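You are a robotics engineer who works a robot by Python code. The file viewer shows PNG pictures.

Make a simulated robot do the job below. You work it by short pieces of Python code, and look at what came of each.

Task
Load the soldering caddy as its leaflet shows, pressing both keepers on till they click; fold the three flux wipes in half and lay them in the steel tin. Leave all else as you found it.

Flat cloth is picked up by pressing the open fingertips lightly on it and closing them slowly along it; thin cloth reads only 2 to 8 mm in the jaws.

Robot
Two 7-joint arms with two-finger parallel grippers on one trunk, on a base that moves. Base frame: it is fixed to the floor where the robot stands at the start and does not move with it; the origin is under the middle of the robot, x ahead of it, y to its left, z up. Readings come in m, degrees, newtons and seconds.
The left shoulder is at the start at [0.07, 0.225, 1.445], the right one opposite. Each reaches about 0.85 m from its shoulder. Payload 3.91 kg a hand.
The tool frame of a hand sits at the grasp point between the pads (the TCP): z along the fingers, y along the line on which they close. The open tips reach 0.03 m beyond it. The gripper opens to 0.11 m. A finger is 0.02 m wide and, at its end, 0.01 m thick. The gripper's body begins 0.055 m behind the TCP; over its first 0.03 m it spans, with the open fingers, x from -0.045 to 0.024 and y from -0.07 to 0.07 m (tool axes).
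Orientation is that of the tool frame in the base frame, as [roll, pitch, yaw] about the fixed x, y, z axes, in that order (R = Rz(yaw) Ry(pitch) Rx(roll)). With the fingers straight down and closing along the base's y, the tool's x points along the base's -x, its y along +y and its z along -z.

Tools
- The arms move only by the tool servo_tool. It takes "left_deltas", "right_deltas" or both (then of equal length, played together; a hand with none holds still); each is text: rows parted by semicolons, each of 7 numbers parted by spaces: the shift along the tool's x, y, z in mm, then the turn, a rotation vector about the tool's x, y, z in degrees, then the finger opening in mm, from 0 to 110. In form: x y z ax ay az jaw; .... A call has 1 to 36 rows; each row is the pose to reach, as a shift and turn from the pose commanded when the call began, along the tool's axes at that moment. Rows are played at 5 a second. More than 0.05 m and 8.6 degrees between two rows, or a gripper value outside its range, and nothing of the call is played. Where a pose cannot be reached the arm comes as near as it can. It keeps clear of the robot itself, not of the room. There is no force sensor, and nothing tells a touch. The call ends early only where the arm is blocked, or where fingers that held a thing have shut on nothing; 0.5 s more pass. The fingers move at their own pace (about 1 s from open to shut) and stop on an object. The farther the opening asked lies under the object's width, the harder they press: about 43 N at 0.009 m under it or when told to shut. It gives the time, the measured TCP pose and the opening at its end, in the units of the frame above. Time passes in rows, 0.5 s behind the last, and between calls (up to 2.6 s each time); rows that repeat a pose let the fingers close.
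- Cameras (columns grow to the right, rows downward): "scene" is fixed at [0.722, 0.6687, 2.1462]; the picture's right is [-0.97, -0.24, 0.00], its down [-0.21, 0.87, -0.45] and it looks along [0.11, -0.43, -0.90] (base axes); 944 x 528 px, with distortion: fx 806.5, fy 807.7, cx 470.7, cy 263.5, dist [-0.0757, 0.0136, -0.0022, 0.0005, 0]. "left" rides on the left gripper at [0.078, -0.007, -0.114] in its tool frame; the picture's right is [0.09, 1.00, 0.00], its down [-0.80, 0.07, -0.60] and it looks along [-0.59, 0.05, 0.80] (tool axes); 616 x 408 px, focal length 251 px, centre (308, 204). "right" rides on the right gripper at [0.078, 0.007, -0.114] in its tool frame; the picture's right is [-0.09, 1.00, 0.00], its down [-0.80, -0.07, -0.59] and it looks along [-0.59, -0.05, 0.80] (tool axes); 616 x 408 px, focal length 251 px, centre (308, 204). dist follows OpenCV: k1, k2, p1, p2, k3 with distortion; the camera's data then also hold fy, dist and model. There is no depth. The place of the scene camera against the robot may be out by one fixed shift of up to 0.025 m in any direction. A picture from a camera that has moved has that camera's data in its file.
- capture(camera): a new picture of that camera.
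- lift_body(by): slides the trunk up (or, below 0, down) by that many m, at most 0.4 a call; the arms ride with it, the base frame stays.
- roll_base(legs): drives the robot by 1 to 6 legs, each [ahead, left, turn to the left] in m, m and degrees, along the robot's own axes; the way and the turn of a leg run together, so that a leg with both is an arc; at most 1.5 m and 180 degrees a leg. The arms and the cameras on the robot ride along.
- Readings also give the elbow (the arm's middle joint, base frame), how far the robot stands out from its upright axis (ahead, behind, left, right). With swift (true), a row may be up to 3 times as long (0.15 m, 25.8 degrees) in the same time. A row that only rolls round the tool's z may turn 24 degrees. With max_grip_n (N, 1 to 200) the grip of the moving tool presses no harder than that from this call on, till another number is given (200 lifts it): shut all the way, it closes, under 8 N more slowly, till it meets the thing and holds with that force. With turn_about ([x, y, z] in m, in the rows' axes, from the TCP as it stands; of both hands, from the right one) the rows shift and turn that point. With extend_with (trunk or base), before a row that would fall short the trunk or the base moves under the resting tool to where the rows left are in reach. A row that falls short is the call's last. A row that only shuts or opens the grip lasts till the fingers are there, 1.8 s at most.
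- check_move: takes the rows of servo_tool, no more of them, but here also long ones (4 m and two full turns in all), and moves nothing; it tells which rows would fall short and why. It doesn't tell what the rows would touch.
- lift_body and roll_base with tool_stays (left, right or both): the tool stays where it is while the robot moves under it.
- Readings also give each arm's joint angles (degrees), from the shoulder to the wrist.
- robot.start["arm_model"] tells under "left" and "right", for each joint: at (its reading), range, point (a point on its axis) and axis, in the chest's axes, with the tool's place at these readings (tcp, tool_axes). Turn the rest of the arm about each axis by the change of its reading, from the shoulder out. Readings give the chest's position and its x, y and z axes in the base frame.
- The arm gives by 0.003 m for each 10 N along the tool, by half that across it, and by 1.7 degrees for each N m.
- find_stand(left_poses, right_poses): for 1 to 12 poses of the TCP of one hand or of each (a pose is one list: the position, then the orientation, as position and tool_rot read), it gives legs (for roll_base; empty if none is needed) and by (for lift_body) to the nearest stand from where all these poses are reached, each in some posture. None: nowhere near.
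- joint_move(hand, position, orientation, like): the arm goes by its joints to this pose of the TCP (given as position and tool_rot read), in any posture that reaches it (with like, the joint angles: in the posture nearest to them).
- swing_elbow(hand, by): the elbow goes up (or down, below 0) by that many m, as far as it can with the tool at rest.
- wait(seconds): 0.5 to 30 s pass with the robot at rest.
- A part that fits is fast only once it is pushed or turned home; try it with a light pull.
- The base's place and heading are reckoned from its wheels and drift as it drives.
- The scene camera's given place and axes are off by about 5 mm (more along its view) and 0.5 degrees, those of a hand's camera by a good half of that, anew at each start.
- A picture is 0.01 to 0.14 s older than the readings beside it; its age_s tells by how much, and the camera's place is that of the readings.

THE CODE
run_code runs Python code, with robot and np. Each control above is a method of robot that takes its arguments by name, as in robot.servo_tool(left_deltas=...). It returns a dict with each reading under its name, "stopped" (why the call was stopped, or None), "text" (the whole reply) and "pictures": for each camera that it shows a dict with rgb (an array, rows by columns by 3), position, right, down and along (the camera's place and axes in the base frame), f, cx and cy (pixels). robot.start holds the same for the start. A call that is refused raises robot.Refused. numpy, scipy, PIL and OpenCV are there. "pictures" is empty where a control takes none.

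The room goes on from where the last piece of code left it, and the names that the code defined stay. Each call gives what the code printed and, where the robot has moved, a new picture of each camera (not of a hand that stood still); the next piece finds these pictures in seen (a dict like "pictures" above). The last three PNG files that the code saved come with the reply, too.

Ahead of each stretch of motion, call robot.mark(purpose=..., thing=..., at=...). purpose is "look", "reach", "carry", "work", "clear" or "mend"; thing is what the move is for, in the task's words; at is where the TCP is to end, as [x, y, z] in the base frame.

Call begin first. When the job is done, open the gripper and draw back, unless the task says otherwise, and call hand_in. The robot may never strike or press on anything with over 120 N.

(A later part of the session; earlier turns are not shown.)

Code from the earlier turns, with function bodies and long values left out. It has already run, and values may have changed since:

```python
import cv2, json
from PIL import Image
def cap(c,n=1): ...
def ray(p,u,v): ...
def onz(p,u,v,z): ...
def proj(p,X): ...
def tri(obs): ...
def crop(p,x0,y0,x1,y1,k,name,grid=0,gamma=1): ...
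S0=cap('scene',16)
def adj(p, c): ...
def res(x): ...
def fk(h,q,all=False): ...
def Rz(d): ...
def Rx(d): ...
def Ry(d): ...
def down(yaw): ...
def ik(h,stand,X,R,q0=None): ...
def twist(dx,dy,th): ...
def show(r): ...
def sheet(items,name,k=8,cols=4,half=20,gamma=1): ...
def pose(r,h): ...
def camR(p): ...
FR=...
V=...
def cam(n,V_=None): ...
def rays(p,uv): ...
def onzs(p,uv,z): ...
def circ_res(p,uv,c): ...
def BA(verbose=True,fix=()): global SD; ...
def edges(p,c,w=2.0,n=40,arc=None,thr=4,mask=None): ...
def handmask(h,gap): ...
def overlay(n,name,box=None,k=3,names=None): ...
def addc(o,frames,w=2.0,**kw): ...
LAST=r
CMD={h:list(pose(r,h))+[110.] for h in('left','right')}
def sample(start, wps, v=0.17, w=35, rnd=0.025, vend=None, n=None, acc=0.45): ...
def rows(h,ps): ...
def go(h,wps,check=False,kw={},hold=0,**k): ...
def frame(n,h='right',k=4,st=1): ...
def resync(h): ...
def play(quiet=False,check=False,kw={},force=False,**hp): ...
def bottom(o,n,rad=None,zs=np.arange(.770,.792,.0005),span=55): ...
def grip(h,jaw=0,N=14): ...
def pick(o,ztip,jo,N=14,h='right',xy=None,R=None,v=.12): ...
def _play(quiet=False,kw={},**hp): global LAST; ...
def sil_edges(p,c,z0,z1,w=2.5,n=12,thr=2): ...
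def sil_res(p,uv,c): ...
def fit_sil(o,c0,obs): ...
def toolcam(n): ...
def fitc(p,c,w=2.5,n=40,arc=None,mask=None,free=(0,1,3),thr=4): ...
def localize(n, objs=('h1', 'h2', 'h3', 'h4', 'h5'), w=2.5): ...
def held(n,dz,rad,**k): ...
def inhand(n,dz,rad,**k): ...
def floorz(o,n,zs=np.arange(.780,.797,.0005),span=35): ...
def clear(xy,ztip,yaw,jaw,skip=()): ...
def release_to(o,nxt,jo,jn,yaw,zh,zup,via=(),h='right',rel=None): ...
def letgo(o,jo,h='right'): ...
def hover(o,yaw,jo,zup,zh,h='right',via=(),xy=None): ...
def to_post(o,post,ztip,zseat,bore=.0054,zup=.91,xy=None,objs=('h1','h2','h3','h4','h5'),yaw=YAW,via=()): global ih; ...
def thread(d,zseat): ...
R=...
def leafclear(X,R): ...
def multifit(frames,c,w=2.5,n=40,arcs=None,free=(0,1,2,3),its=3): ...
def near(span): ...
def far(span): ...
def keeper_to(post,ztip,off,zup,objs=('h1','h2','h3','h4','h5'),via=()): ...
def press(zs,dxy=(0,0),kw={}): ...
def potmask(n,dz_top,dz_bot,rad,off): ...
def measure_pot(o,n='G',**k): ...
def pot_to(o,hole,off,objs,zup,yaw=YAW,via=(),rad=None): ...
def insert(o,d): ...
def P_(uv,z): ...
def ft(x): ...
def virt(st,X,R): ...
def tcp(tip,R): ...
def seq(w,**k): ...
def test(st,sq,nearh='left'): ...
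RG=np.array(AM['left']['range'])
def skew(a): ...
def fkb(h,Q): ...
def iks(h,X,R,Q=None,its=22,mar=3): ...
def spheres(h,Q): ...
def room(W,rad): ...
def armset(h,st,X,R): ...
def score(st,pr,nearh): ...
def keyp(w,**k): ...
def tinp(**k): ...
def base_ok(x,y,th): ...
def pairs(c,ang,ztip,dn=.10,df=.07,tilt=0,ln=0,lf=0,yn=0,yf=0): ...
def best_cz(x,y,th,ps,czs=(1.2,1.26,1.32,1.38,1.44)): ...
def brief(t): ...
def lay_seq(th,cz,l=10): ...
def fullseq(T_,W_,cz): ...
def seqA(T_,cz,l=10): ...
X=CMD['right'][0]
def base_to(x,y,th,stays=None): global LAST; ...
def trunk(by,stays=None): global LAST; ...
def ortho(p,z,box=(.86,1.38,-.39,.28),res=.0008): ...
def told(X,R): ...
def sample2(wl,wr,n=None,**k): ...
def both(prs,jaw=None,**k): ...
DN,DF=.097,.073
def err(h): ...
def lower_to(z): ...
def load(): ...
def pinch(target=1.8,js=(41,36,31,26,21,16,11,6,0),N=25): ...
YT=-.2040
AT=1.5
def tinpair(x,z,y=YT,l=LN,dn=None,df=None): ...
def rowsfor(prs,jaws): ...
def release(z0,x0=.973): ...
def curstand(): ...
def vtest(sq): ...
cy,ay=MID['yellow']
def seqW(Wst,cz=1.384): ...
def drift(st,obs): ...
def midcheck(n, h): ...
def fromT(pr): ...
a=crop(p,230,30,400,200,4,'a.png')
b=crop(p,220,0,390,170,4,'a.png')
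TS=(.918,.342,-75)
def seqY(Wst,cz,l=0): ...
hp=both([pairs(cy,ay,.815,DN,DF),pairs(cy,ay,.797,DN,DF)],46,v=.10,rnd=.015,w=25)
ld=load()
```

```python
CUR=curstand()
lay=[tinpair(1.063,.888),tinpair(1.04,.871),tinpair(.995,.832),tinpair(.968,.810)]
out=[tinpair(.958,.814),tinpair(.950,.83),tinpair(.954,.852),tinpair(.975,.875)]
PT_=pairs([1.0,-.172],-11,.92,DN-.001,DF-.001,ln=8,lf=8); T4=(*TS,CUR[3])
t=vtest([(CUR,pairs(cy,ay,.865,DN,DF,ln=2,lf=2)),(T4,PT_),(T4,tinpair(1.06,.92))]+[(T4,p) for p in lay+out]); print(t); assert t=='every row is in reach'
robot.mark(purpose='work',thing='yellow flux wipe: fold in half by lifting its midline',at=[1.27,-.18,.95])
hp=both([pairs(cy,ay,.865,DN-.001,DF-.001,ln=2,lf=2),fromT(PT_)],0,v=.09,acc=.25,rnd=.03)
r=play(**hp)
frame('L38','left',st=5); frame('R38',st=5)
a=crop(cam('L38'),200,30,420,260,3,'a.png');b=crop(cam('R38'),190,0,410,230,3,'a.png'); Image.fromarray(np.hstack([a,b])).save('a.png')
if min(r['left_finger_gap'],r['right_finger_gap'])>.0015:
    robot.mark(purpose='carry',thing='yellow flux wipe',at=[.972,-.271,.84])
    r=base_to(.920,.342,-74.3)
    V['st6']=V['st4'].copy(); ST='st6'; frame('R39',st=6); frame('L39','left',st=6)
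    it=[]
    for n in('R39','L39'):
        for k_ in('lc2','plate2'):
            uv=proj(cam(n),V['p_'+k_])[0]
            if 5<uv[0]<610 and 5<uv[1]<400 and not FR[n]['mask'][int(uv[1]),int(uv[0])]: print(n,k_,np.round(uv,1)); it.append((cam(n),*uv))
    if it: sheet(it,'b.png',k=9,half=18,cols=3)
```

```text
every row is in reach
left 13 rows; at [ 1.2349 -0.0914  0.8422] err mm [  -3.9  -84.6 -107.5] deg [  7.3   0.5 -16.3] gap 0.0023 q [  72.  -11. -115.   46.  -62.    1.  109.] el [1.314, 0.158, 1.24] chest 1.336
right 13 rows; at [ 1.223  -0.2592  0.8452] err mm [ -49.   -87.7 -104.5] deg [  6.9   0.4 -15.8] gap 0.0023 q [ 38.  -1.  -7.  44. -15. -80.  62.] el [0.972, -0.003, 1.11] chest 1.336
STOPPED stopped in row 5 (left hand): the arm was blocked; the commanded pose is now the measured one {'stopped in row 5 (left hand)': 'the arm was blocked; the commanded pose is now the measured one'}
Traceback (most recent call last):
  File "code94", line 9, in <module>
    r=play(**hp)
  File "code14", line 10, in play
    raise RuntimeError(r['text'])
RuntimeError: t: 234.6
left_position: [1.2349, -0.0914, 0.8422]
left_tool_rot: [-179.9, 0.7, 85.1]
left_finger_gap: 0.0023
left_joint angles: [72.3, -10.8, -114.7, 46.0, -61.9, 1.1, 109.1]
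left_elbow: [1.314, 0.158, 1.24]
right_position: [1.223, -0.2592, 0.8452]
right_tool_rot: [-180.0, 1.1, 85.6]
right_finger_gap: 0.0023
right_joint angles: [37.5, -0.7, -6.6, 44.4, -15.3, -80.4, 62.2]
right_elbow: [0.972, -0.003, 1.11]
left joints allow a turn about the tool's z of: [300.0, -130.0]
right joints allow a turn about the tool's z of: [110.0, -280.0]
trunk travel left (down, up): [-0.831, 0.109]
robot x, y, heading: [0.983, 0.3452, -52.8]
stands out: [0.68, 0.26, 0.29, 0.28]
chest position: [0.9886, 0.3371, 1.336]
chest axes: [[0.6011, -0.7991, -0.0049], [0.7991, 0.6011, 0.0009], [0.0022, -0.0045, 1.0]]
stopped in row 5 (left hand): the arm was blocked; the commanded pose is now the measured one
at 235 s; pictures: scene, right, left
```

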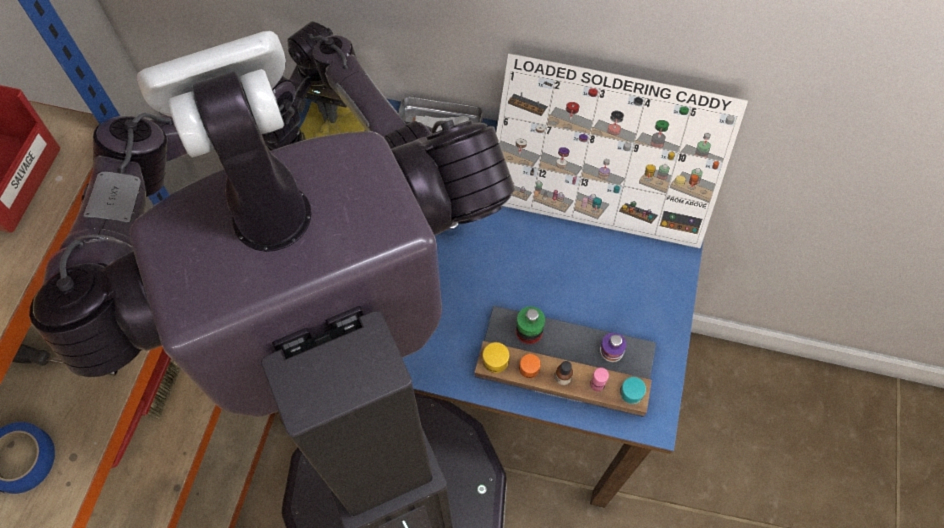

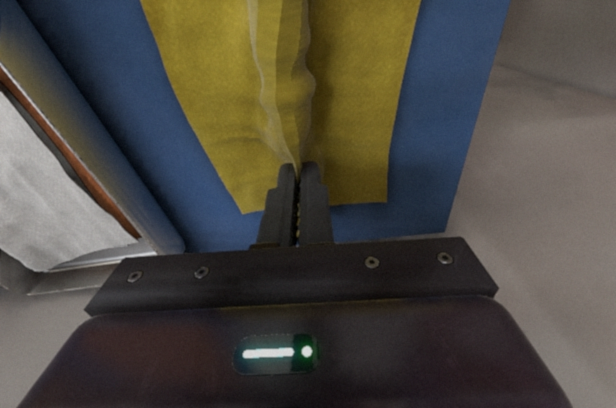

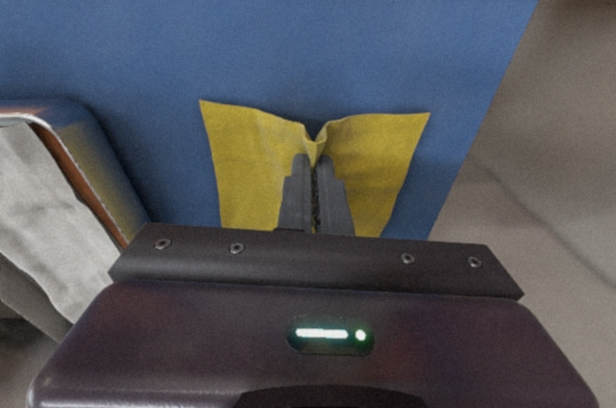

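```python
for h in('left','right'): resync(h); CMD[h][2]=0
S2=cap('scene',8); S2c=adj(S2,V['c_scene'])
a=crop(S2,0,0,330,400,2,'a.png',20); b=crop(S0,0,0,330,400,2,'a.png',20)
Image.fromarray(np.hstack([a,b])).save('a.png')
# upright edges: vertical lines seen in several pictures
def vline(obs):
    A=[];b=[]
    for n,uv in obs:
        o,d=ray(cam(n),*uv); nn=np.array([-d[1],d[0]])/np.hypot(*d[:2]); A.append(nn); b.append(nn@o[:2])
    x=np.linalg.lstsq(np.array(A),np.array(b),rcond=None)[0]; return np.round(x,3),np.round(np.array(A)@x-b,3)
crop(cam('L23'),480,60,616,220,5,'b.png',10)
for n,uvs in(('S0',[(57,0),(205,232),(20,0),(190,250)]),('L23',[(540,103),(610,127),(515,133),(610,181)])):
    for uv in uvs:
        o,d=ray(cam(n),*uv); print(n,uv,np.round(o,3),'az',round(np.degrees(np.arctan2(d[1],d[0])),1))
c=curstand(); q=np.array(LAST['left_joint angles']); Sx,rad=spheres('left',q); print(np.round(Sx[0]@Rz(c[2]).T+[c[0],c[1],c[3]],3)[:8])
sh=[cv2.phaseCorrelate(S0['f32'][y0:y1,x0:x1].mean(2),S2['f32'][y0:y1,x0:x1].mean(2)) for x0,y0,x1,y1 in((0,90,60,230),(20,0,110,100),(0,420,70,500),(100,400,170,470))]; print(sh)
```

```text
S0 (57, 0) [0.736 0.656 2.133] az -43.2
S0 (205, 232) [0.736 0.656 2.133] az -43.9
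S0 (20, 0) [0.736 0.656 2.133] az -40.8
S0 (190, 250) [0.736 0.656 2.133] az -41.2
L23 (540, 103) [1.084 0.098 1.097] az 3.3
L23 (610, 127) [1.084 0.098 1.097] az 3.6
L23 (515, 133) [1.084 0.098 1.097] az -4.3
L23 (610, 181) [1.084 0.098 1.097] az -3.6
[[ 1.257  0.3    1.293]
 [ 1.289  0.22   1.264]
 [ 1.315  0.154  1.24 ]
 [ 1.293  0.09   1.206]
 [ 1.272  0.026  1.171]
 [ 1.25  -0.039  1.137]
 [ 1.233 -0.087  1.111]
 [ 1.235 -0.089  1.036]]
[((0.2716671034348721, -0.027254240297494903), 0.9418966827569184), ((0.35759587427774875, -0.10033790501160667), 1.0271107266743977), ((0.26013320392829087, -0.19168056803645328), 0.8961046707299021), ((0.13799153743615022, 0.2074411922061259), 0.7023003927351515)]
at 235 s; pictures: a.png, b.png
```

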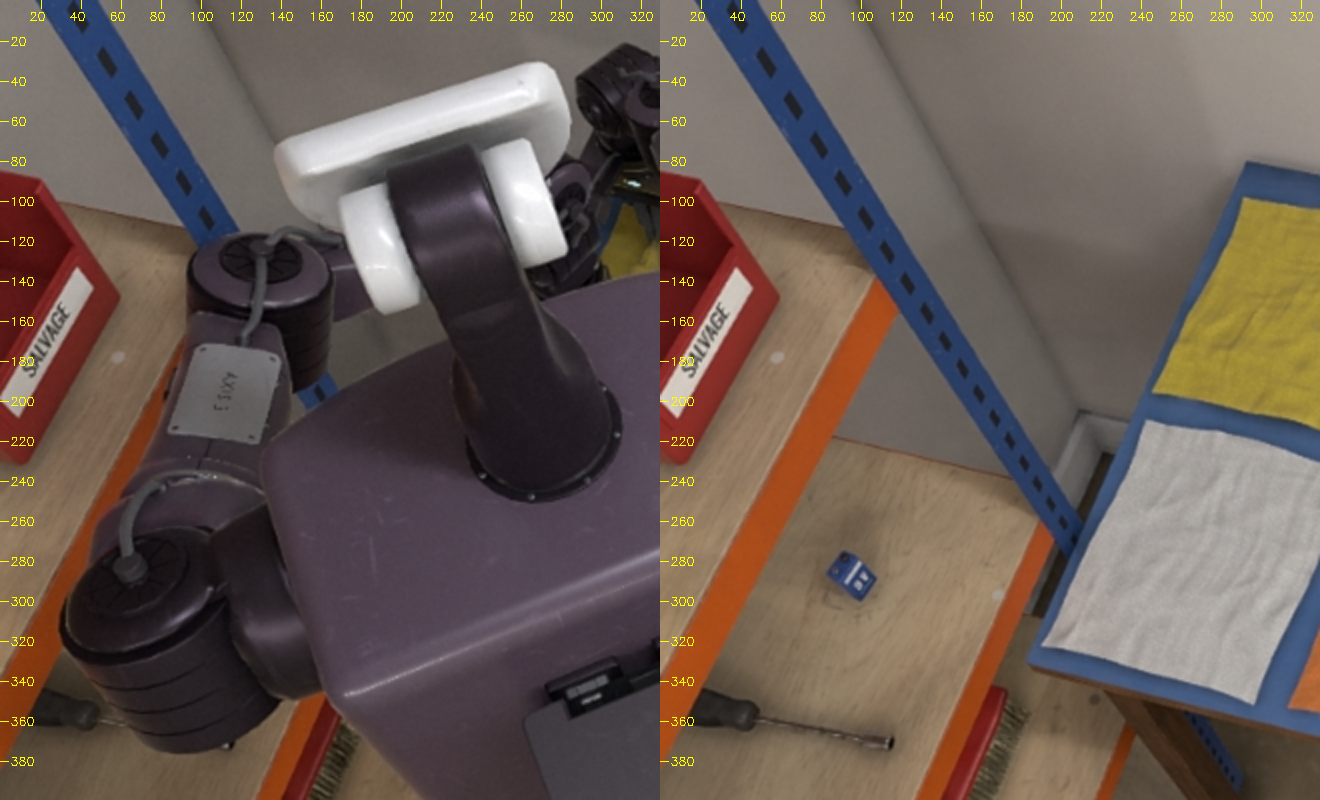

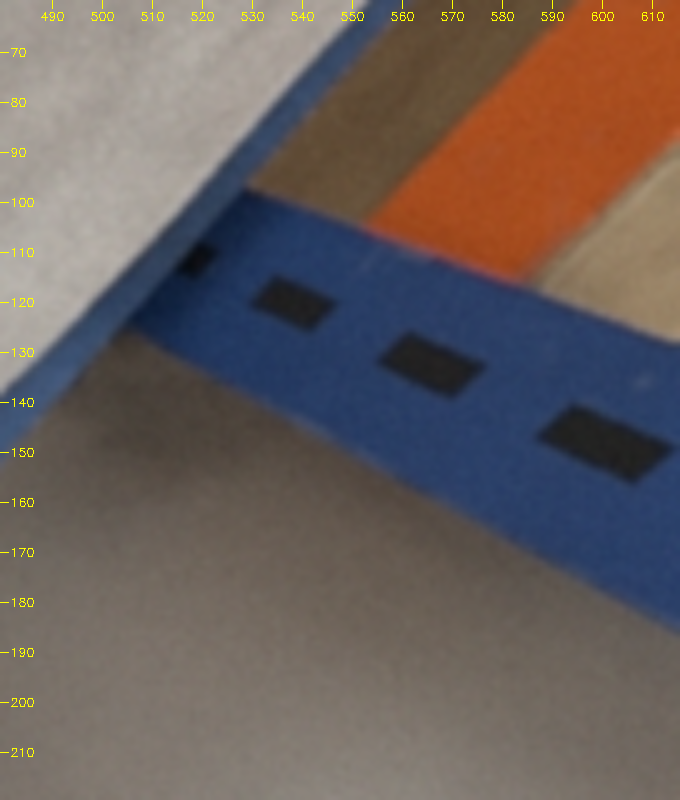

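```python
import inspect
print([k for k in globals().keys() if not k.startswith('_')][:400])
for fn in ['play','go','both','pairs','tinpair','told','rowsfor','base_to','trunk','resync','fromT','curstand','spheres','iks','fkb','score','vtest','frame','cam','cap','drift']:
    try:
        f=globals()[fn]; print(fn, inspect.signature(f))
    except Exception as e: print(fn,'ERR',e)
r=robot.capture(camera='scene')
from PIL import Image
Image.fromarray(r['pictures']['scene']['rgb']).save('/tmp/now_scene.png')
print(r['text'][:3000])
```

```text
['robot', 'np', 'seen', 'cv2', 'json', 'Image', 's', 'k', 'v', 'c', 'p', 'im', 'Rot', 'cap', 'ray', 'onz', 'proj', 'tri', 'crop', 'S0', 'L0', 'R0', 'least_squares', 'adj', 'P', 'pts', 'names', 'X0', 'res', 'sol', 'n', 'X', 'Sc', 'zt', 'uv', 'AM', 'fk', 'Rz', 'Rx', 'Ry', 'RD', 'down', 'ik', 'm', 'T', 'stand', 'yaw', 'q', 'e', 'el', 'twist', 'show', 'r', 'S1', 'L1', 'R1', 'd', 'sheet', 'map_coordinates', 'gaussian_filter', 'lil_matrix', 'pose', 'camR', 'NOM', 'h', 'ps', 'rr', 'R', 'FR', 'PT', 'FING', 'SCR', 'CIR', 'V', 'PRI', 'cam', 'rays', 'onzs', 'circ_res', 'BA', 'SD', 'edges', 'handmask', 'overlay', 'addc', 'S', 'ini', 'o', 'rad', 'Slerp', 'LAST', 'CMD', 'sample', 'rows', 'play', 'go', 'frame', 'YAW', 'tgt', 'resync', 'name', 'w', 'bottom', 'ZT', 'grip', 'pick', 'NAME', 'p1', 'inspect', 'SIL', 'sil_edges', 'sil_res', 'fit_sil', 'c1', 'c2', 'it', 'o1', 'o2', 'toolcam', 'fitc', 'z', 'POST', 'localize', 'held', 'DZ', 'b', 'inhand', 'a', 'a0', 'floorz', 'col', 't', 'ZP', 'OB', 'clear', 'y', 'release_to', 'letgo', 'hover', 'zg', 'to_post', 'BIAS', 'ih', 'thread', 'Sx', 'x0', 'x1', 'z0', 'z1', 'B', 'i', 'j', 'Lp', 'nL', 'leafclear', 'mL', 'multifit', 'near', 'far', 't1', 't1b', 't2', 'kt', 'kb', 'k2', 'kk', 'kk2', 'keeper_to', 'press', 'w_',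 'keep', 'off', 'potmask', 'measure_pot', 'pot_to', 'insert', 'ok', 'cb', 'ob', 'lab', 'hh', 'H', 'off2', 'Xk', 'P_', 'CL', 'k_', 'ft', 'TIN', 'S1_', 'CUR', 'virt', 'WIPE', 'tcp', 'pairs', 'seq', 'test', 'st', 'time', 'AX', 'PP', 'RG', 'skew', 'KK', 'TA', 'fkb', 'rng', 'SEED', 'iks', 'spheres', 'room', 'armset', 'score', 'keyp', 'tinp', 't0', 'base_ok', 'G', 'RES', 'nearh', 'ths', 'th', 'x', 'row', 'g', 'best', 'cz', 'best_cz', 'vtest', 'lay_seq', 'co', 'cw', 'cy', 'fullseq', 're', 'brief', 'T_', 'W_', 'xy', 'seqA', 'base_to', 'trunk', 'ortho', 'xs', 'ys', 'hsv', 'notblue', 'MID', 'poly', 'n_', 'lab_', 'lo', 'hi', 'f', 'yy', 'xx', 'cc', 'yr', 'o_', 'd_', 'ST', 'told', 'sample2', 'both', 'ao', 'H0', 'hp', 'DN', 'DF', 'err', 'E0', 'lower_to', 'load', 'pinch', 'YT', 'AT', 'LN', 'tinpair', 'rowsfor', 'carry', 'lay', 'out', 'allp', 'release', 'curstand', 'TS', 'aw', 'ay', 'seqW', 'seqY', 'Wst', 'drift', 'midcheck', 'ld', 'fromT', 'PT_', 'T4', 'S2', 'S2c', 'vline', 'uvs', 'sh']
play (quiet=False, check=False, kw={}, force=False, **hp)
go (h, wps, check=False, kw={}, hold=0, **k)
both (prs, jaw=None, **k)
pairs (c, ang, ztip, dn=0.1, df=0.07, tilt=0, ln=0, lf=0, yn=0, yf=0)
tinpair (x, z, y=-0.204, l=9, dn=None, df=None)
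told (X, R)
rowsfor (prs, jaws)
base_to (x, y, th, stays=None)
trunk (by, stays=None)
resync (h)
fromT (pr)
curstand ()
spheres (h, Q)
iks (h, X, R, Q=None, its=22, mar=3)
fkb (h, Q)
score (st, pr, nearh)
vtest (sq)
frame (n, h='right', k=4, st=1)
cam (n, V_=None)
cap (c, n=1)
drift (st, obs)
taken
at 235 s; pictures: now_scene.png
```

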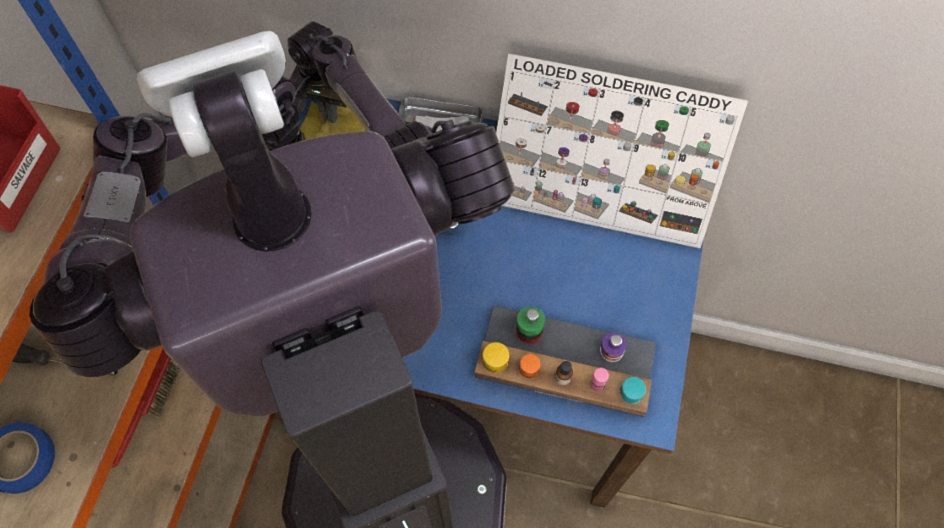

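```python
CUR=curstand(); print('CUR',CUR)
print(LAST['text'][:2500])
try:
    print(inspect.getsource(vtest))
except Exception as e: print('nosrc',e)
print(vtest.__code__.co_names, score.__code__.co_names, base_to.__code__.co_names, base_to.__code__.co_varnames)
lp=[tinpair(1.06,.92),tinpair(1.062,.90)]+list(lay)+list(out)
print(len(lp))
for st in [(.918,.342,-75,1.39),(.945,.354,-66,1.41),(.94,.354,-68,1.41),(.935,.356,-70,1.41)]:
    try:
        print(st, [np.round(score(st,p,'left'),3) for p in [lp[0],lp[2],lp[4],lp[5],lp[-1]]])
    except Exception as e:
        print('ERR',e)
```

```text
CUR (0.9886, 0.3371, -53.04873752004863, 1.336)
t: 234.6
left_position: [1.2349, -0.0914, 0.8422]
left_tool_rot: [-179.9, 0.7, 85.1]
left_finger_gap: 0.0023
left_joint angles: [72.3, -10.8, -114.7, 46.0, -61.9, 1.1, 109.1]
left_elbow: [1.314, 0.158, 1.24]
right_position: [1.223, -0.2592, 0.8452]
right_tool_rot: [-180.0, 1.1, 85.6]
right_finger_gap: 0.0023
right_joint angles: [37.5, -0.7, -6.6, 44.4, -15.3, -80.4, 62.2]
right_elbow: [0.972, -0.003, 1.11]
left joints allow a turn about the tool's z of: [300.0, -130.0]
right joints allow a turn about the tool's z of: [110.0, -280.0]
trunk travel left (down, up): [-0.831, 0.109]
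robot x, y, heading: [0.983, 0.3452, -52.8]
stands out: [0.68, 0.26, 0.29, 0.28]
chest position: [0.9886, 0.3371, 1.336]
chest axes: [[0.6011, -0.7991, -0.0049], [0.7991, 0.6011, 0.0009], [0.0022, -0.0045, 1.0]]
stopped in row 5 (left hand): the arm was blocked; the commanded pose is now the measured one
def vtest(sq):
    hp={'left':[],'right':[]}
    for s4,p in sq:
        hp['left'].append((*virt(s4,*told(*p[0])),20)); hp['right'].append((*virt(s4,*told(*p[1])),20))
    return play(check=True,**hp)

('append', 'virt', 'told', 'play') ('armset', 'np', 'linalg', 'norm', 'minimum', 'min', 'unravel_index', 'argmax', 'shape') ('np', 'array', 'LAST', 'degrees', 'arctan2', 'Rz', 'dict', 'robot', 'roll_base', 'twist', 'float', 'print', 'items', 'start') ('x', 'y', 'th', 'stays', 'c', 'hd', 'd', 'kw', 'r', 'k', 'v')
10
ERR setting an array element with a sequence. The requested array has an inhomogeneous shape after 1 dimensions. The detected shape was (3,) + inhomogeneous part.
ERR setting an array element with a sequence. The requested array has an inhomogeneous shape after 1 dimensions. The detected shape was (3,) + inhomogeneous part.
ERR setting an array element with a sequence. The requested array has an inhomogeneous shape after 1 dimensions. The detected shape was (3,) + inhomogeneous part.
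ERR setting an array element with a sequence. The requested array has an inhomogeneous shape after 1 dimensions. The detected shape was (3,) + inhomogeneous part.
at 235 s; pictures: none, as the robot has not moved
```

```python
def ride(st,dz=0):
    o=[]
    for k in('left_position','right_position','left_elbow'):
        o.append(np.round(Rz(st[2]-CUR[2])@(np.array(LAST[k])-[CUR[0],CUR[1],0])+[st[0],st[1],dz],3))
    return o
for st in [(.918,.342,-75,1.39),(.945,.356,-66,1.41),(.94,.358,-68,1.41),(.935,.36,-70,1.41),(.93,.35,-64,1.41),(.945,.356,-66,1.38)]:
    print(st, base_ok(*st[:3]), [round(float(score(st,p,'left')[0]),3) for p in [lp[0],lp[2],lp[4],lp[5],lp[6],lp[-1]]], ride(st))
    print('   ',vtest([(st,p) for p in lp])[:600])
```

```text
(0.918, 0.342, -75, 1.39) True [0.012, 0.012, 0.012, 0.012, 0.012, 0.012] [array([ 0.986, -0.148,  0.842]), array([ 0.912, -0.299,  0.845]), array([1.153, 0.054, 1.24 ])]
    every row is in reach
(0.945, 0.356, -66, 1.41) True [0.012, 0.012, 0.012, 0.003, -1.0, 0.012] [array([ 1.089, -0.117,  0.842]), array([ 1.04 , -0.278,  0.845]), array([1.222, 0.109, 1.24 ])]
    left hand would fall short: row 5, 6, 7, 8, 9 (row 5: the arm would meet the robot's body; short by 0.01 m and 0.0 degrees; another posture of the arm reaches the last pose; with extend_with the robot looks for a place from which the rows are in reach)
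(0.94, 0.358, -68, 1.41) True [0.012, 0.012, 0.012, 0.012, 0.009, 0.012] [array([ 1.067, -0.12 ,  0.842]), array([ 1.013, -0.279,  0.845]), array([1.208, 0.101, 1.24 ])]
    left hand would fall short: row 6, 7, 8, 9 (row 6: the arm would meet the robot's body; short by 0.029 m and 0.0 degrees; another posture of the arm reaches the last pose; with extend_with the robot looks for a place from which the rows are in reach)
(0.935, 0.36, -70, 1.41) True [0.012, 0.012, 0.012, 0.012, 0.012, 0.012] [array([ 1.046, -0.122,  0.842]), array([ 0.985, -0.279,  0.845]), array([1.194, 0.094, 1.24 ])]
    left hand would fall short: row 6, 7, 8 (row 6: the arm would meet the robot's body; short by 0.013 m and 0.0 degrees; another posture of the arm reaches the last pose; with extend_with the robot looks for a place from which the rows are in reach)
(0.93, 0.35, -64, 1.41) True [0.012, 0.012, 0.012, 0.006, 0.002, 0.012] [array([ 1.09 , -0.117,  0.842]), array([ 1.047, -0.28 ,  0.845]), array([1.215, 0.112, 1.24 ])]
    left hand would fall short: row 5, 6, 7, 8, 9 (row 5: the arm would meet the robot's body; short by 0.006 m and 0.0 degrees; another posture of the arm reaches the last pose; with extend_with the robot looks for a place from which the rows are in reach)
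(0.945, 0.356, -66, 1.38) True [0.012, 0.012, 0.012, 0.012, 0.011, 0.012] [array([ 1.089, -0.117,  0.842]), array([ 1.04 , -0.278,  0.845]), array([1.222, 0.109, 1.24 ])]
    left hand would fall short: row 6, 7, 8, 9 (row 6: the arm would meet the robot's body; short by 0.029 m and 0.0 degrees; the last pose is in reach with the trunk moved by -0.3 m; with extend_with the robot looks for a place from which the rows are in reach)
at 235 s; pictures: scene
```

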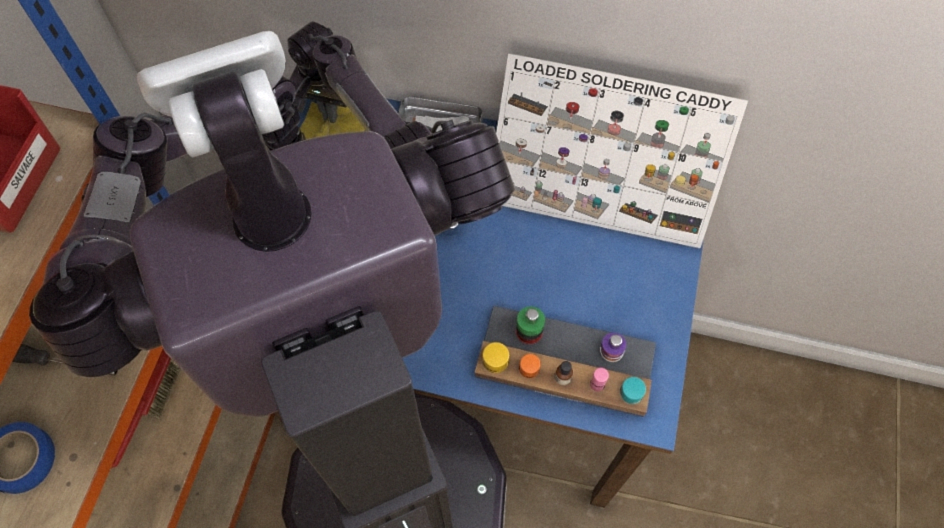

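```python
I=(.920,.343,-60,1.441)
print(base_ok(*I[:3]), ride(I,.105))
def ridepair(st,dz):
    o=[]
    for h in('left','right'):
        X,R=pose(LAST,h); Q=Rz(st[2]-CUR[2]); o.append((Q@(X-[CUR[0],CUR[1],0])+[st[0],st[1],dz],Q@R))
    return o
rp=ridepair(I,.105)
for cz in(1.441,1.42,1.41):
    sq=[((.920,.343,th,1.441),rp) for th in(-60,-64,-68,-72,-75)]+[((.918,.342,-75,cz),p) for p in lp]
    print(cz,[round(float(score(s_,p,'left')[0]),3) for s_,p in sq]); print('  ',vtest(sq)[:500])
print([np.round(x[0],3) for x in lp[0]])
```

```text
True [array([ 1.113, -0.112,  0.947]), array([ 1.081, -0.277,  0.95 ]), array([1.221, 0.126, 1.345])]
1.441 [0.01, 0.01, 0.006, -1.0, -1.0, 0.012, -0.008, -1.0, -1.0, -1.0, -1.0, -0.018, 0.006, 0.01, 0.012]
   right hand would fall short: row 4, 5, 6, 8, 9, 10, 11 (row 4: the arm is stretched; short by 0.032 m and 3.0 degrees; another posture of the arm reaches the last pose; with extend_with the robot looks for a place from which the rows are in reach)
1.42 [0.01, 0.01, 0.006, -1.0, -1.0, 0.012, 0.012, 0.005, 0.012, 0.011, 0.007, 0.012, 0.006, 0.01, 0.012]
   right hand would fall short: row 4, 5, 6 (row 4: the arm is stretched; short by 0.032 m and 3.0 degrees; another posture of the arm reaches the last pose; with extend_with the robot looks for a place from which the rows are in reach)
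1.41 [0.01, 0.01, 0.006, -1.0, -1.0, 0.012, 0.012, 0.012, 0.012, 0.012, 0.012, 0.012, 0.006, 0.01, 0.012]
   right hand would fall short: row 4, 5 (row 4: the arm is stretched; short by 0.032 m and 3.0 degrees; another posture of the arm reaches the last pose; with extend_with the robot looks for a place from which the rows are in reach)
[array([ 1.057, -0.103,  0.95 ]), array([ 1.062, -0.271,  0.95 ])]
at 235 s; pictures: scene
```

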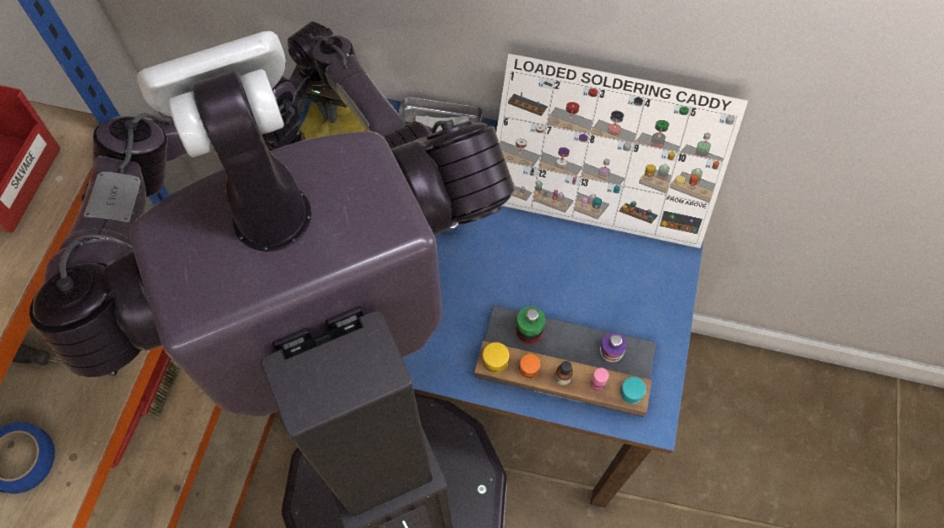

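```python
I=(.921,.343,-55.5,1.406)
print(base_ok(*I[:3]),ride(I,.07))
robot.mark(purpose='mend',thing='yellow flux wipe',at=[1.229,-.175,.914])
r=trunk(.07)
assert not r['stopped'], r['text']
print(r['left_finger_gap'],r['right_finger_gap'])
robot.mark(purpose='carry',thing='yellow flux wipe',at=[1.14,-.18,.914])
r=base_to(*I[:3])
print(r['text'])
for h in('left','right'): resync(h); CMD[h][2]=0
```

```text
True [array([ 1.149, -0.096,  0.912]), array([ 1.13 , -0.263,  0.915]), array([1.238, 0.15 , 1.31 ])]
{'stopped': None, 'left_position': [1.2346, -0.0915, 0.9111], 'left_elbow': [1.314, 0.158, 1.309], 'right_position': [1.2232, -0.2593, 0.915], 'right_elbow': [0.972, -0.004, 1.181], 'robot x, y, heading': [0.983, 0.3452, -52.9], 'chest position': [0.9889, 0.3367, 1.4058]}
0.0023 0.0023
{'stopped': None, 'left_position': [1.1442, -0.0948, 0.9126], 'left_finger_gap': 0.0023, 'left_elbow': [1.237, 0.151, 1.309], 'right_position': [1.1247, -0.2622, 0.9158], 'right_finger_gap': 0.0023, 'right_elbow': [0.888, 0.004, 1.181], 'robot x, y, heading': [0.9156, 0.35, -55.7], 'chest position': [0.9166, 0.3442, 1.4058]}
t: 238.1
left_position: [1.1442, -0.0948, 0.9126]
left_tool_rot: [179.9, 0.7, 82.5]
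left_finger_gap: 0.0023
left_joint angles: [72.2, -10.7, -114.5, 46.1, -62.0, 0.9, 109.0]
left_elbow: [1.237, 0.151, 1.309]
right_position: [1.1247, -0.2622, 0.9158]
right_tool_rot: [179.9, 0.9, 83.0]
right_finger_gap: 0.0023
right_joint angles: [37.7, -0.6, -6.4, 44.2, -16.1, -80.5, 62.7]
right_elbow: [0.888, 0.004, 1.181]
trunk travel left (down, up): [-0.901, 0.039]
robot x, y, heading: [0.9156, 0.35, -55.7]
stands out: [0.68, 0.26, 0.28, 0.28]
chest position: [0.9166, 0.3442, 1.4058]
chest axes: [[0.5648, -0.8252, -0.0031], [0.8252, 0.5648, 0.003], [-0.0008, -0.0042, 1.0]]
at 238 s; pictures: scene, right, left
```

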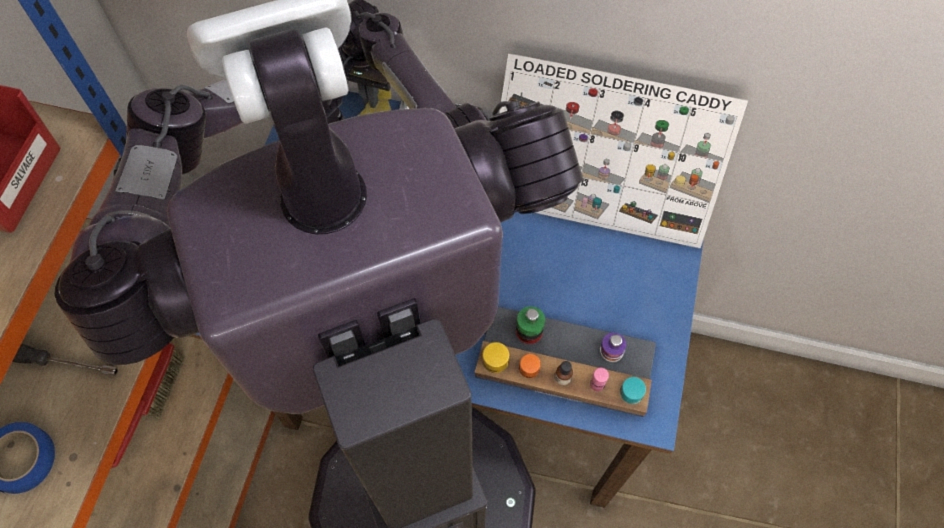

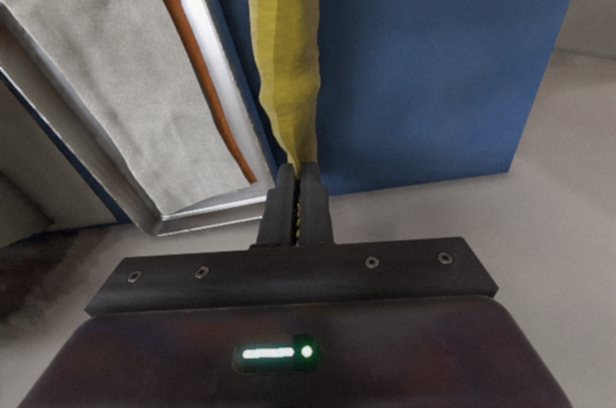

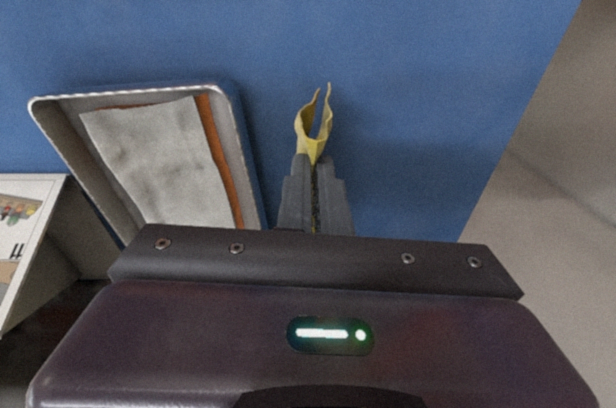

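```python
CUR=curstand(); print(CUR)
sq=[((CUR[0],CUR[1],th,CUR[3]),lp[0]) for th in(CUR[2],-60,-64,-68,-72,-75)]+[((.918,.342,-75,CUR[3]),p) for p in lp[1:]]
print([round(float(score(s_,p,'left')[0]),3) for s_,p in sq]); print('  ',vtest(sq)[:500])
for cz in(1.406,1.35,1.30):
    sq=[((CUR[0],CUR[1],CUR[2],cz),p) for p in lp]
    print(cz,[round(float(score(s_,p,'left')[0]),3) for s_,p in sq]); print('  ',vtest(sq)[:300])
TSs=(.918,.342,-75,CUR[3])
for c_,a_ in(([1.0,-.172],-11),([.99,-.195],-15),([1.0,-.195],-13)):
    P0=pairs(c_,a_,.92,DN-.001,DF-.001,ln=8,lf=8)
    sq=[(TSs,p) for p in [P0]+lp]
    print(c_,a_,[np.round(virt(TSs,*x)[0],3) for x in P0],[np.round(x[0],3) for x in P0],round(float(score(TSs,P0,'left')[0]),3),vtest(sq)[:300])
```

```text
(0.9166, 0.3442, -55.610695499750534, 1.4058)
[0.012, 0.012, 0.012, 0.012, 0.012, 0.012, 0.012, 0.012, 0.012, 0.012, 0.012, 0.012, 0.006, 0.01, 0.012]
   every row is in reach
1.406 [0.012, 0.012, 0.012, 0.012, 0.003, -1.0, -1.0, -1.0, -1.0, 0.003]
   left hand would fall short: row 5, 6, 7, 8, 9, 10 (row 5: the arm would meet the robot's body; short by 0.053 m and 0.0 degrees; no clear posture reaches the last pose from here; it does with the base -0.071 m ahead and -0.071 to the left; it does with the tool turned by [-1.0, 15.0, -2.0] degrees a
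1.35 [0.004, 0.012, 0.012, 0.012, 0.012, -1.0, -1.0, -1.0, -1.0, -0.004]
   left hand would fall short: row 5, 6, 7, 8, 9, 10 (row 5: the arm would meet the robot's body; short by 0.025 m and 0.0 degrees; no clear posture reaches the last pose from here; it does with the base -0.071 m ahead and -0.071 to the left; it does with the tool turned by [-1.0, 30.0, -5.0] degrees a
1.3 [-0.003, -0.005, -0.004, 0.001, 0.012, -0.006, -1.0, -1.0, -1.0, -1.0]
   left hand would fall short: row 5, 6, 7, 8, 9, 10 (row 5: the arm would meet the robot's body; short by 0.006 m and 0.0 degrees; no clear posture reaches the last pose from here; it does with the base 0.0 m ahead and -0.1 to the left; with extend_with the robot looks for a place from which the rows 
[1.0, -0.172] -11 [array([ 1.15 , -0.014,  0.95 ]), array([ 1.174, -0.181,  0.95 ])] [array([ 1.019, -0.074,  0.95 ]), array([ 0.987, -0.239,  0.95 ])] 0.012 every row is in reach
[0.99, -0.195] -15 [array([ 1.155, -0.039,  0.95 ]), array([ 1.168, -0.206,  0.95 ])] [array([ 1.016, -0.098,  0.95 ]), array([ 0.972, -0.261,  0.95 ])] 0.012 every row is in reach
[1.0, -0.195] -13 [array([ 1.161, -0.036,  0.95 ]), array([ 1.18 , -0.203,  0.95 ])] [array([ 1.023, -0.097,  0.95 ]), array([ 0.985, -0.261,  0.95 ])] 0.012 every row is in reach
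at 240 s; pictures: scene
```

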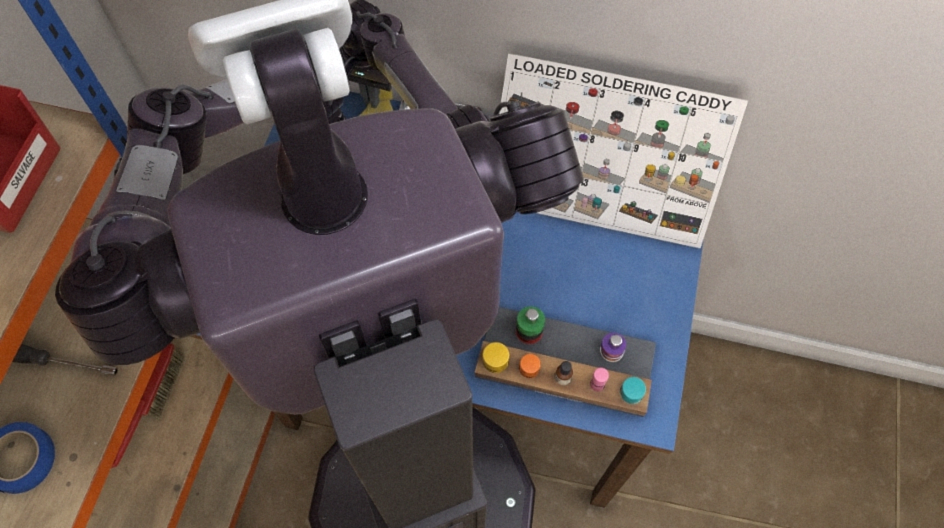

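```python
V['st6']=V['st4'].copy(); ST='st6'; print(V['st4'],V['st5'],AT,YT)
mid=pairs([1.122,-.195],-4,.917,DN-.001,DF-.001,ln=4,lf=4)
mv=both([mid,lp[0]],0,v=.09,acc=.2,rnd=.015)
print(play(check=True,**mv), len(mv['left']))
robot.mark(purpose='carry',thing='yellow flux wipe',at=[1.06,-.187,.95])
r=play(**mv)
print(r['left_elbow'],r['right_elbow'],r['left_joint angles'],r['right_joint angles'],r['left_finger_gap'],r['right_finger_gap'])
```

```text
[-1.65494127e-05  8.29417759e-04 -4.39257903e-03] [-0.00159389  0.00137244 -0.00800188] 1.5 -0.204
every row is in reach 9
left 9 rows; at [ 1.0605 -0.1029  0.9498] err mm [2.7 0.1 0.2] deg [-0.   0.1  0. ] gap 0.0023 q [  72.  -12. -107.   59.  -63.  -14.  128.] el [1.232, 0.148, 1.313] chest 1.4058
right 9 rows; at [ 1.0654 -0.2705  0.9501] err mm [2.4 0.5 0.5] deg [-0.1  0.3  0. ] gap 0.0023 q [ 25.   6.  -5.  69. -23. -86.  58.] el [0.829, 0.032, 1.143] chest 1.4058
[1.232, 0.148, 1.313] [0.829, 0.032, 1.143] [72.3, -11.8, -106.9, 59.4, -62.6, -14.1, 128.2] [24.6, 5.7, -4.9, 69.3, -23.2, -85.6, 58.5] 0.0023 0.0023
at 243 s; pictures: scene, right, left
```

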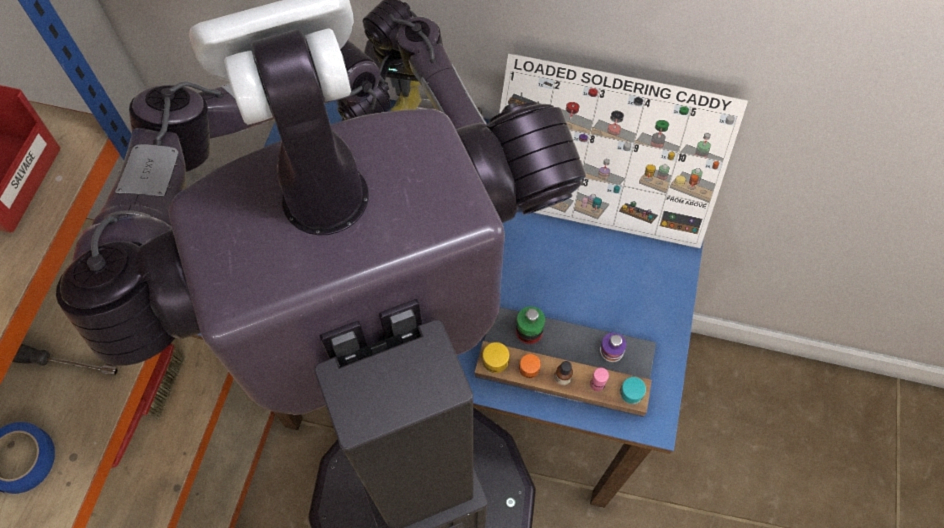

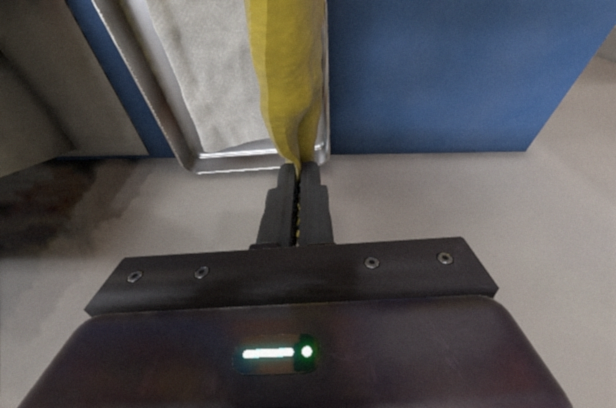

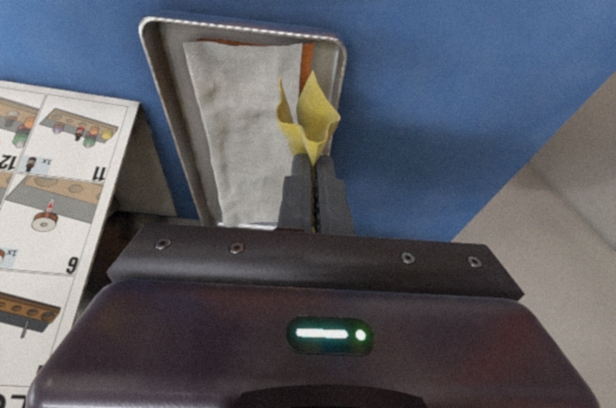

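```python
CUR=curstand()
sq=[((CUR[0],CUR[1],th,CUR[3]),lp[0]) for th in(-60,-64,-68,-72,-75)]+[((.918,.342,-75,CUR[3]),p) for p in lp[1:]]
t=vtest(sq); print(t); assert 'every row' in t and 'short' not in t
robot.mark(purpose='carry',thing='yellow flux wipe',at=[1.06,-.187,.95])
r=base_to(.919,.342,-74.6,stays='both')
print(r['text'])
for h in('left','right'): resync(h); CMD[h][2]=0
```

```text
every row is in reach
{'stopped': None, 'left_position': [1.0604, -0.1019, 0.9496], 'left_finger_gap': 0.0023, 'left_elbow': [1.286, 0.085, 1.321], 'right_position': [1.0655, -0.2705, 0.9495], 'right_finger_gap': 0.0023, 'right_elbow': [0.831, 0.03, 1.204], 'robot x, y, heading': [0.9181, 0.3495, -74.6], 'chest position': [0.9191, 0.342, 1.4059]}
t: 246.5
left_position: [1.0604, -0.1019, 0.9496]
left_tool_rot: [-179.7, 9.3, 91.6]
left_finger_gap: 0.0023
left_joint angles: [74.3, 15.6, -106.2, 83.3, -61.7, -20.1, 141.9]
left_elbow: [1.286, 0.085, 1.321]
right_position: [1.0655, -0.2705, 0.9495]
right_tool_rot: [180.0, 9.1, 91.6]
right_finger_gap: 0.0023
right_joint angles: [43.1, -9.6, -24.4, 40.4, -16.3, -75.4, 54.6]
right_elbow: [0.831, 0.03, 1.204]
trunk travel left (down, up): [-0.901, 0.039]
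robot x, y, heading: [0.9181, 0.3495, -74.6]
stands out: [0.67, 0.26, 0.36, 0.29]
chest position: [0.9191, 0.342, 1.4059]
chest axes: [[0.2633, -0.9647, -0.0049], [0.9647, 0.2633, -0.0003], [0.0016, -0.0046, 1.0]]
at 247 s; pictures: scene
```

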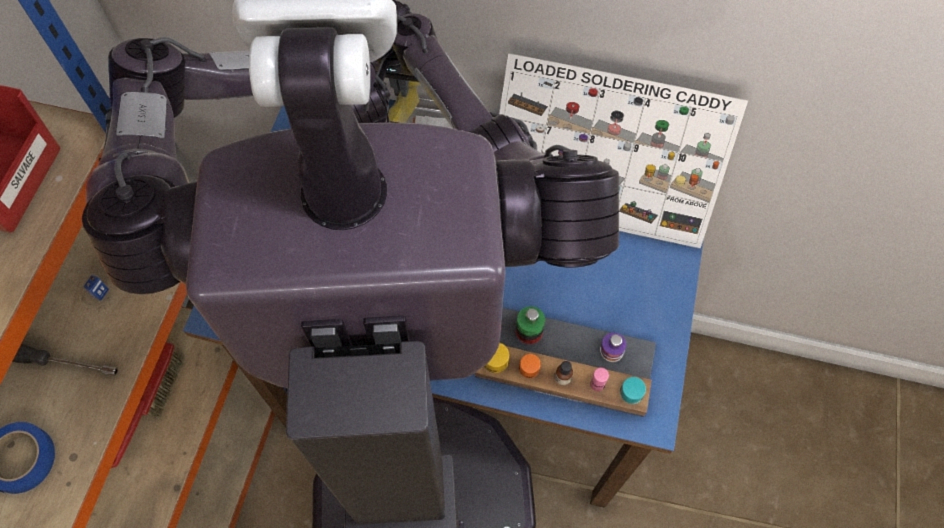

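```python
CUR=curstand()
for p in lp:
    a=armset('left',CUR,*told(*p[0]))
    print(np.round(p[0][0],3), 'max elbow x',round(float(a[1][:,2,0].max()),3))
for h in('left','right'):
    seen[h]=robot.capture(camera=h)['pictures'][h]
frame('yl6','left',st=6); frame('yr6','right',st=6)
def over(n,h):
    c=cam(n); im=cv2.resize(np.ascontiguousarray(FR[n]['rgb'] if 'rgb' in FR[n] else seen[h]['rgb']).astype(np.uint8),None,fx=2,fy=2,interpolation=cv2.INTER_CUBIC)
    Q=Rz(AT)
    cs=[np.array([1.002,-.2066,.812])+Q@[sx*.083,sy*.1435,0] for sx,sy in((-1,-1),(1,-1),(1,1),(-1,1),(-1,-1))]
    for a_,b_ in zip(cs[:-1],cs[1:]):
        for u in np.linspace(0,1,40):
            uv=np.ravel(proj(c,a_*(1-u)+b_*u)); cv2.circle(im,(int(uv[0]*2),int(uv[1]*2)),1,(255,0,0),-1)
    return im
Image.fromarray(np.vstack([over('yl6','left'),over('yr6','right')])).save('/tmp/ov.png')
```

```text
[ 1.057 -0.103  0.95 ] max elbow x 1.184
[ 1.059 -0.103  0.93 ] max elbow x 1.215
[ 1.06  -0.103  0.918] max elbow x 1.225
[ 1.037 -0.103  0.901] max elbow x 1.236
[ 0.992 -0.103  0.862] max elbow x 1.209
[ 0.965 -0.103  0.84 ] max elbow x 1.18
[ 0.955 -0.103  0.844] max elbow x 1.173
[ 0.947 -0.103  0.86 ] max elbow x 1.172
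[ 0.951 -0.103  0.882] max elbow x 1.18
[ 0.972 -0.103  0.905] max elbow x 1.193
at 247 s; pictures: ov.png
```

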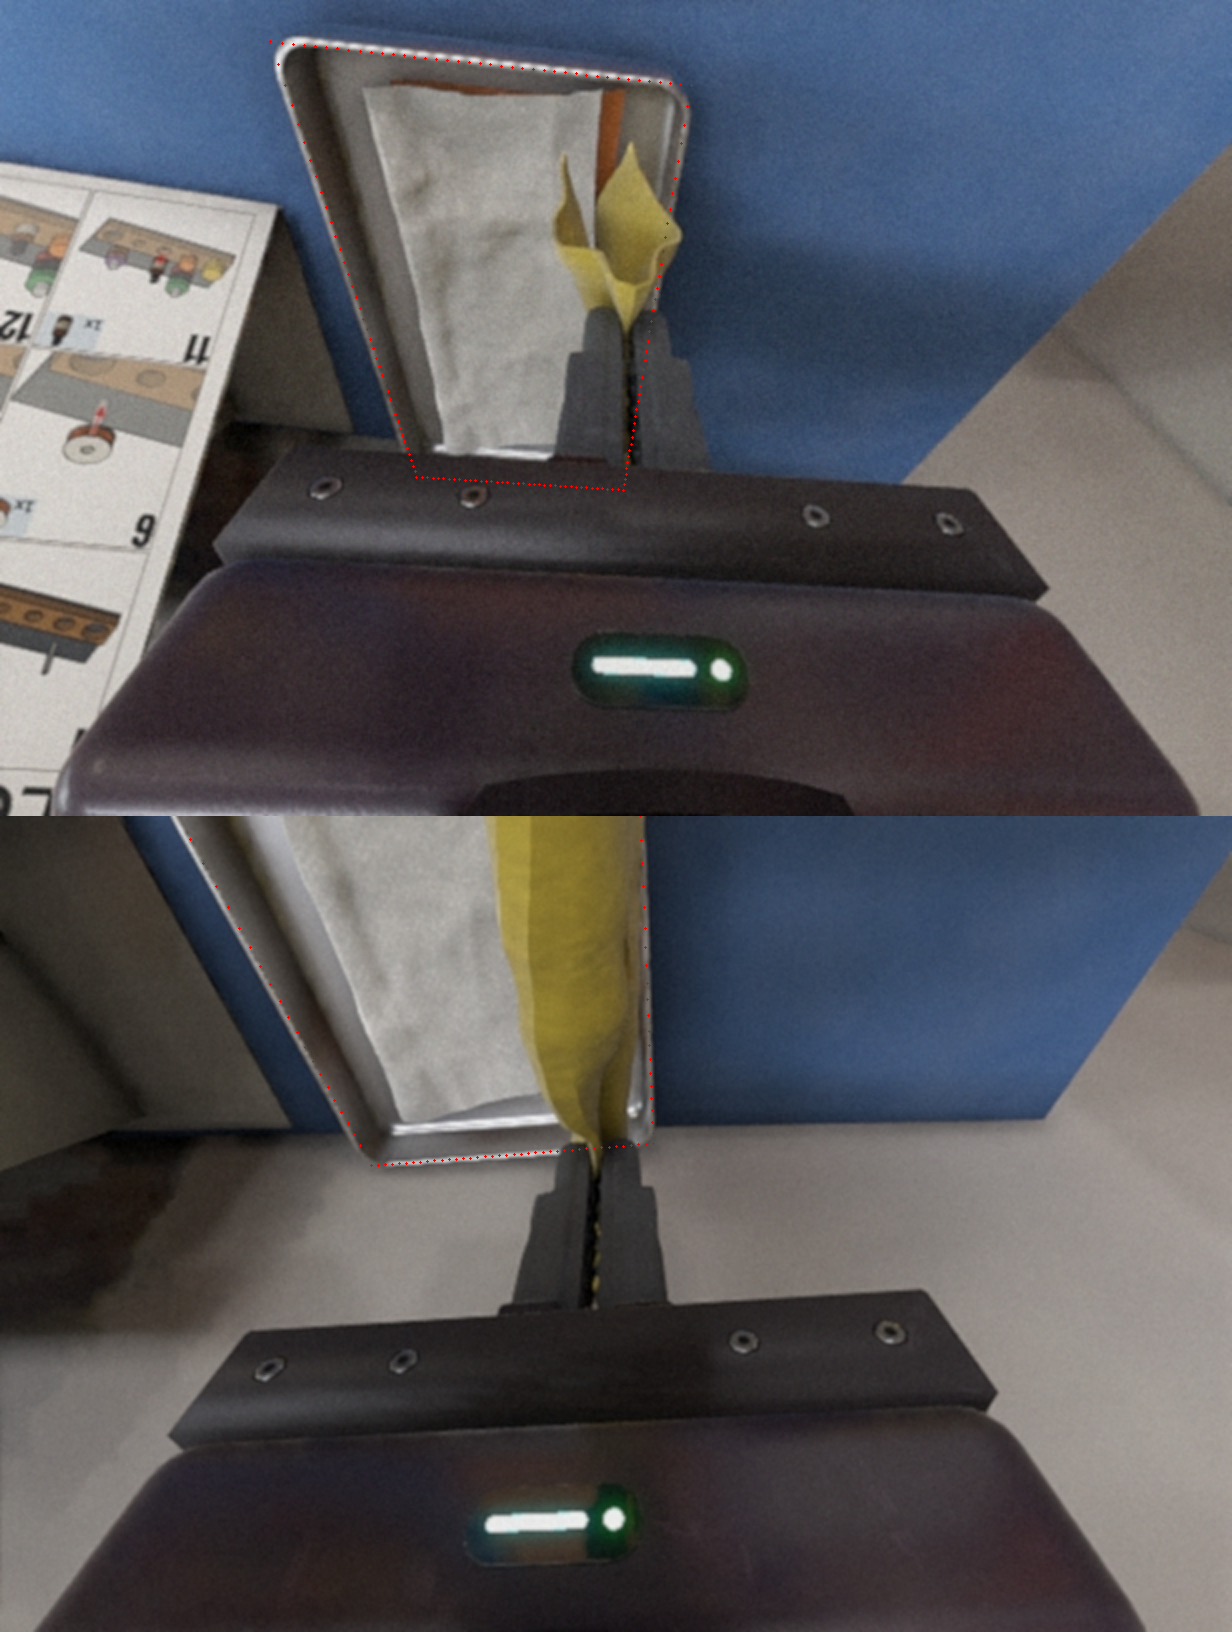

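```python
c=cam('yl6')
for uv in((565/2,155/2),(632/2,143/2)):
    print([np.round(np.ravel(onz(c,uv,z)),3) for z in(.825,.835,.845)])
c=cam('yr6')
for uv in((590/2,(1140-816)/2),(630/2,(1110-816)/2)):
    print([np.round(np.ravel(onz(c,uv,z)),3) for z in(.835,.86,.89)])
q=np.array([LAST['left_joint angles']]); p_,Rt_,Pj,Aj=fkb('left',q); Rc=Rz(CUR[2]); c0=np.array([CUR[0],CUR[1],CUR[3]])
Pw=Pj[0]@Rc.T+c0; print(np.round(Pw,3), RG.T)
X,R=pose(LAST,'left'); wr=R.T@(Pw[5]-X); shd=Pw[1]; l1=np.linalg.norm(Pw[3]-shd); l2=np.linalg.norm(Pw[5]-Pw[3])
for p in lp:
    X,R=told(*p[0]); W=X+R@wr; d=np.linalg.norm(W-shd); u=(W-shd)/d; a=(l1**2-l2**2+d*d)/2/d; rr_=np.sqrt(max(l1**2-a*a,0))
    print(np.round(X,3), round(float((shd+a*u)[0]+rr_*np.sqrt(1-u[0]**2)),3))
```

```text
Traceback (most recent call last):
  File "code106", line 4, in <module>
    print([np.round(np.ravel(onz(c,uv,z)),3) for z in(.825,.835,.845)])
                             ~~~^^^^^^^^
TypeError: onz() missing 1 required positional argument: 'z'
at 247 s; pictures: none, as the robot has not moved
```

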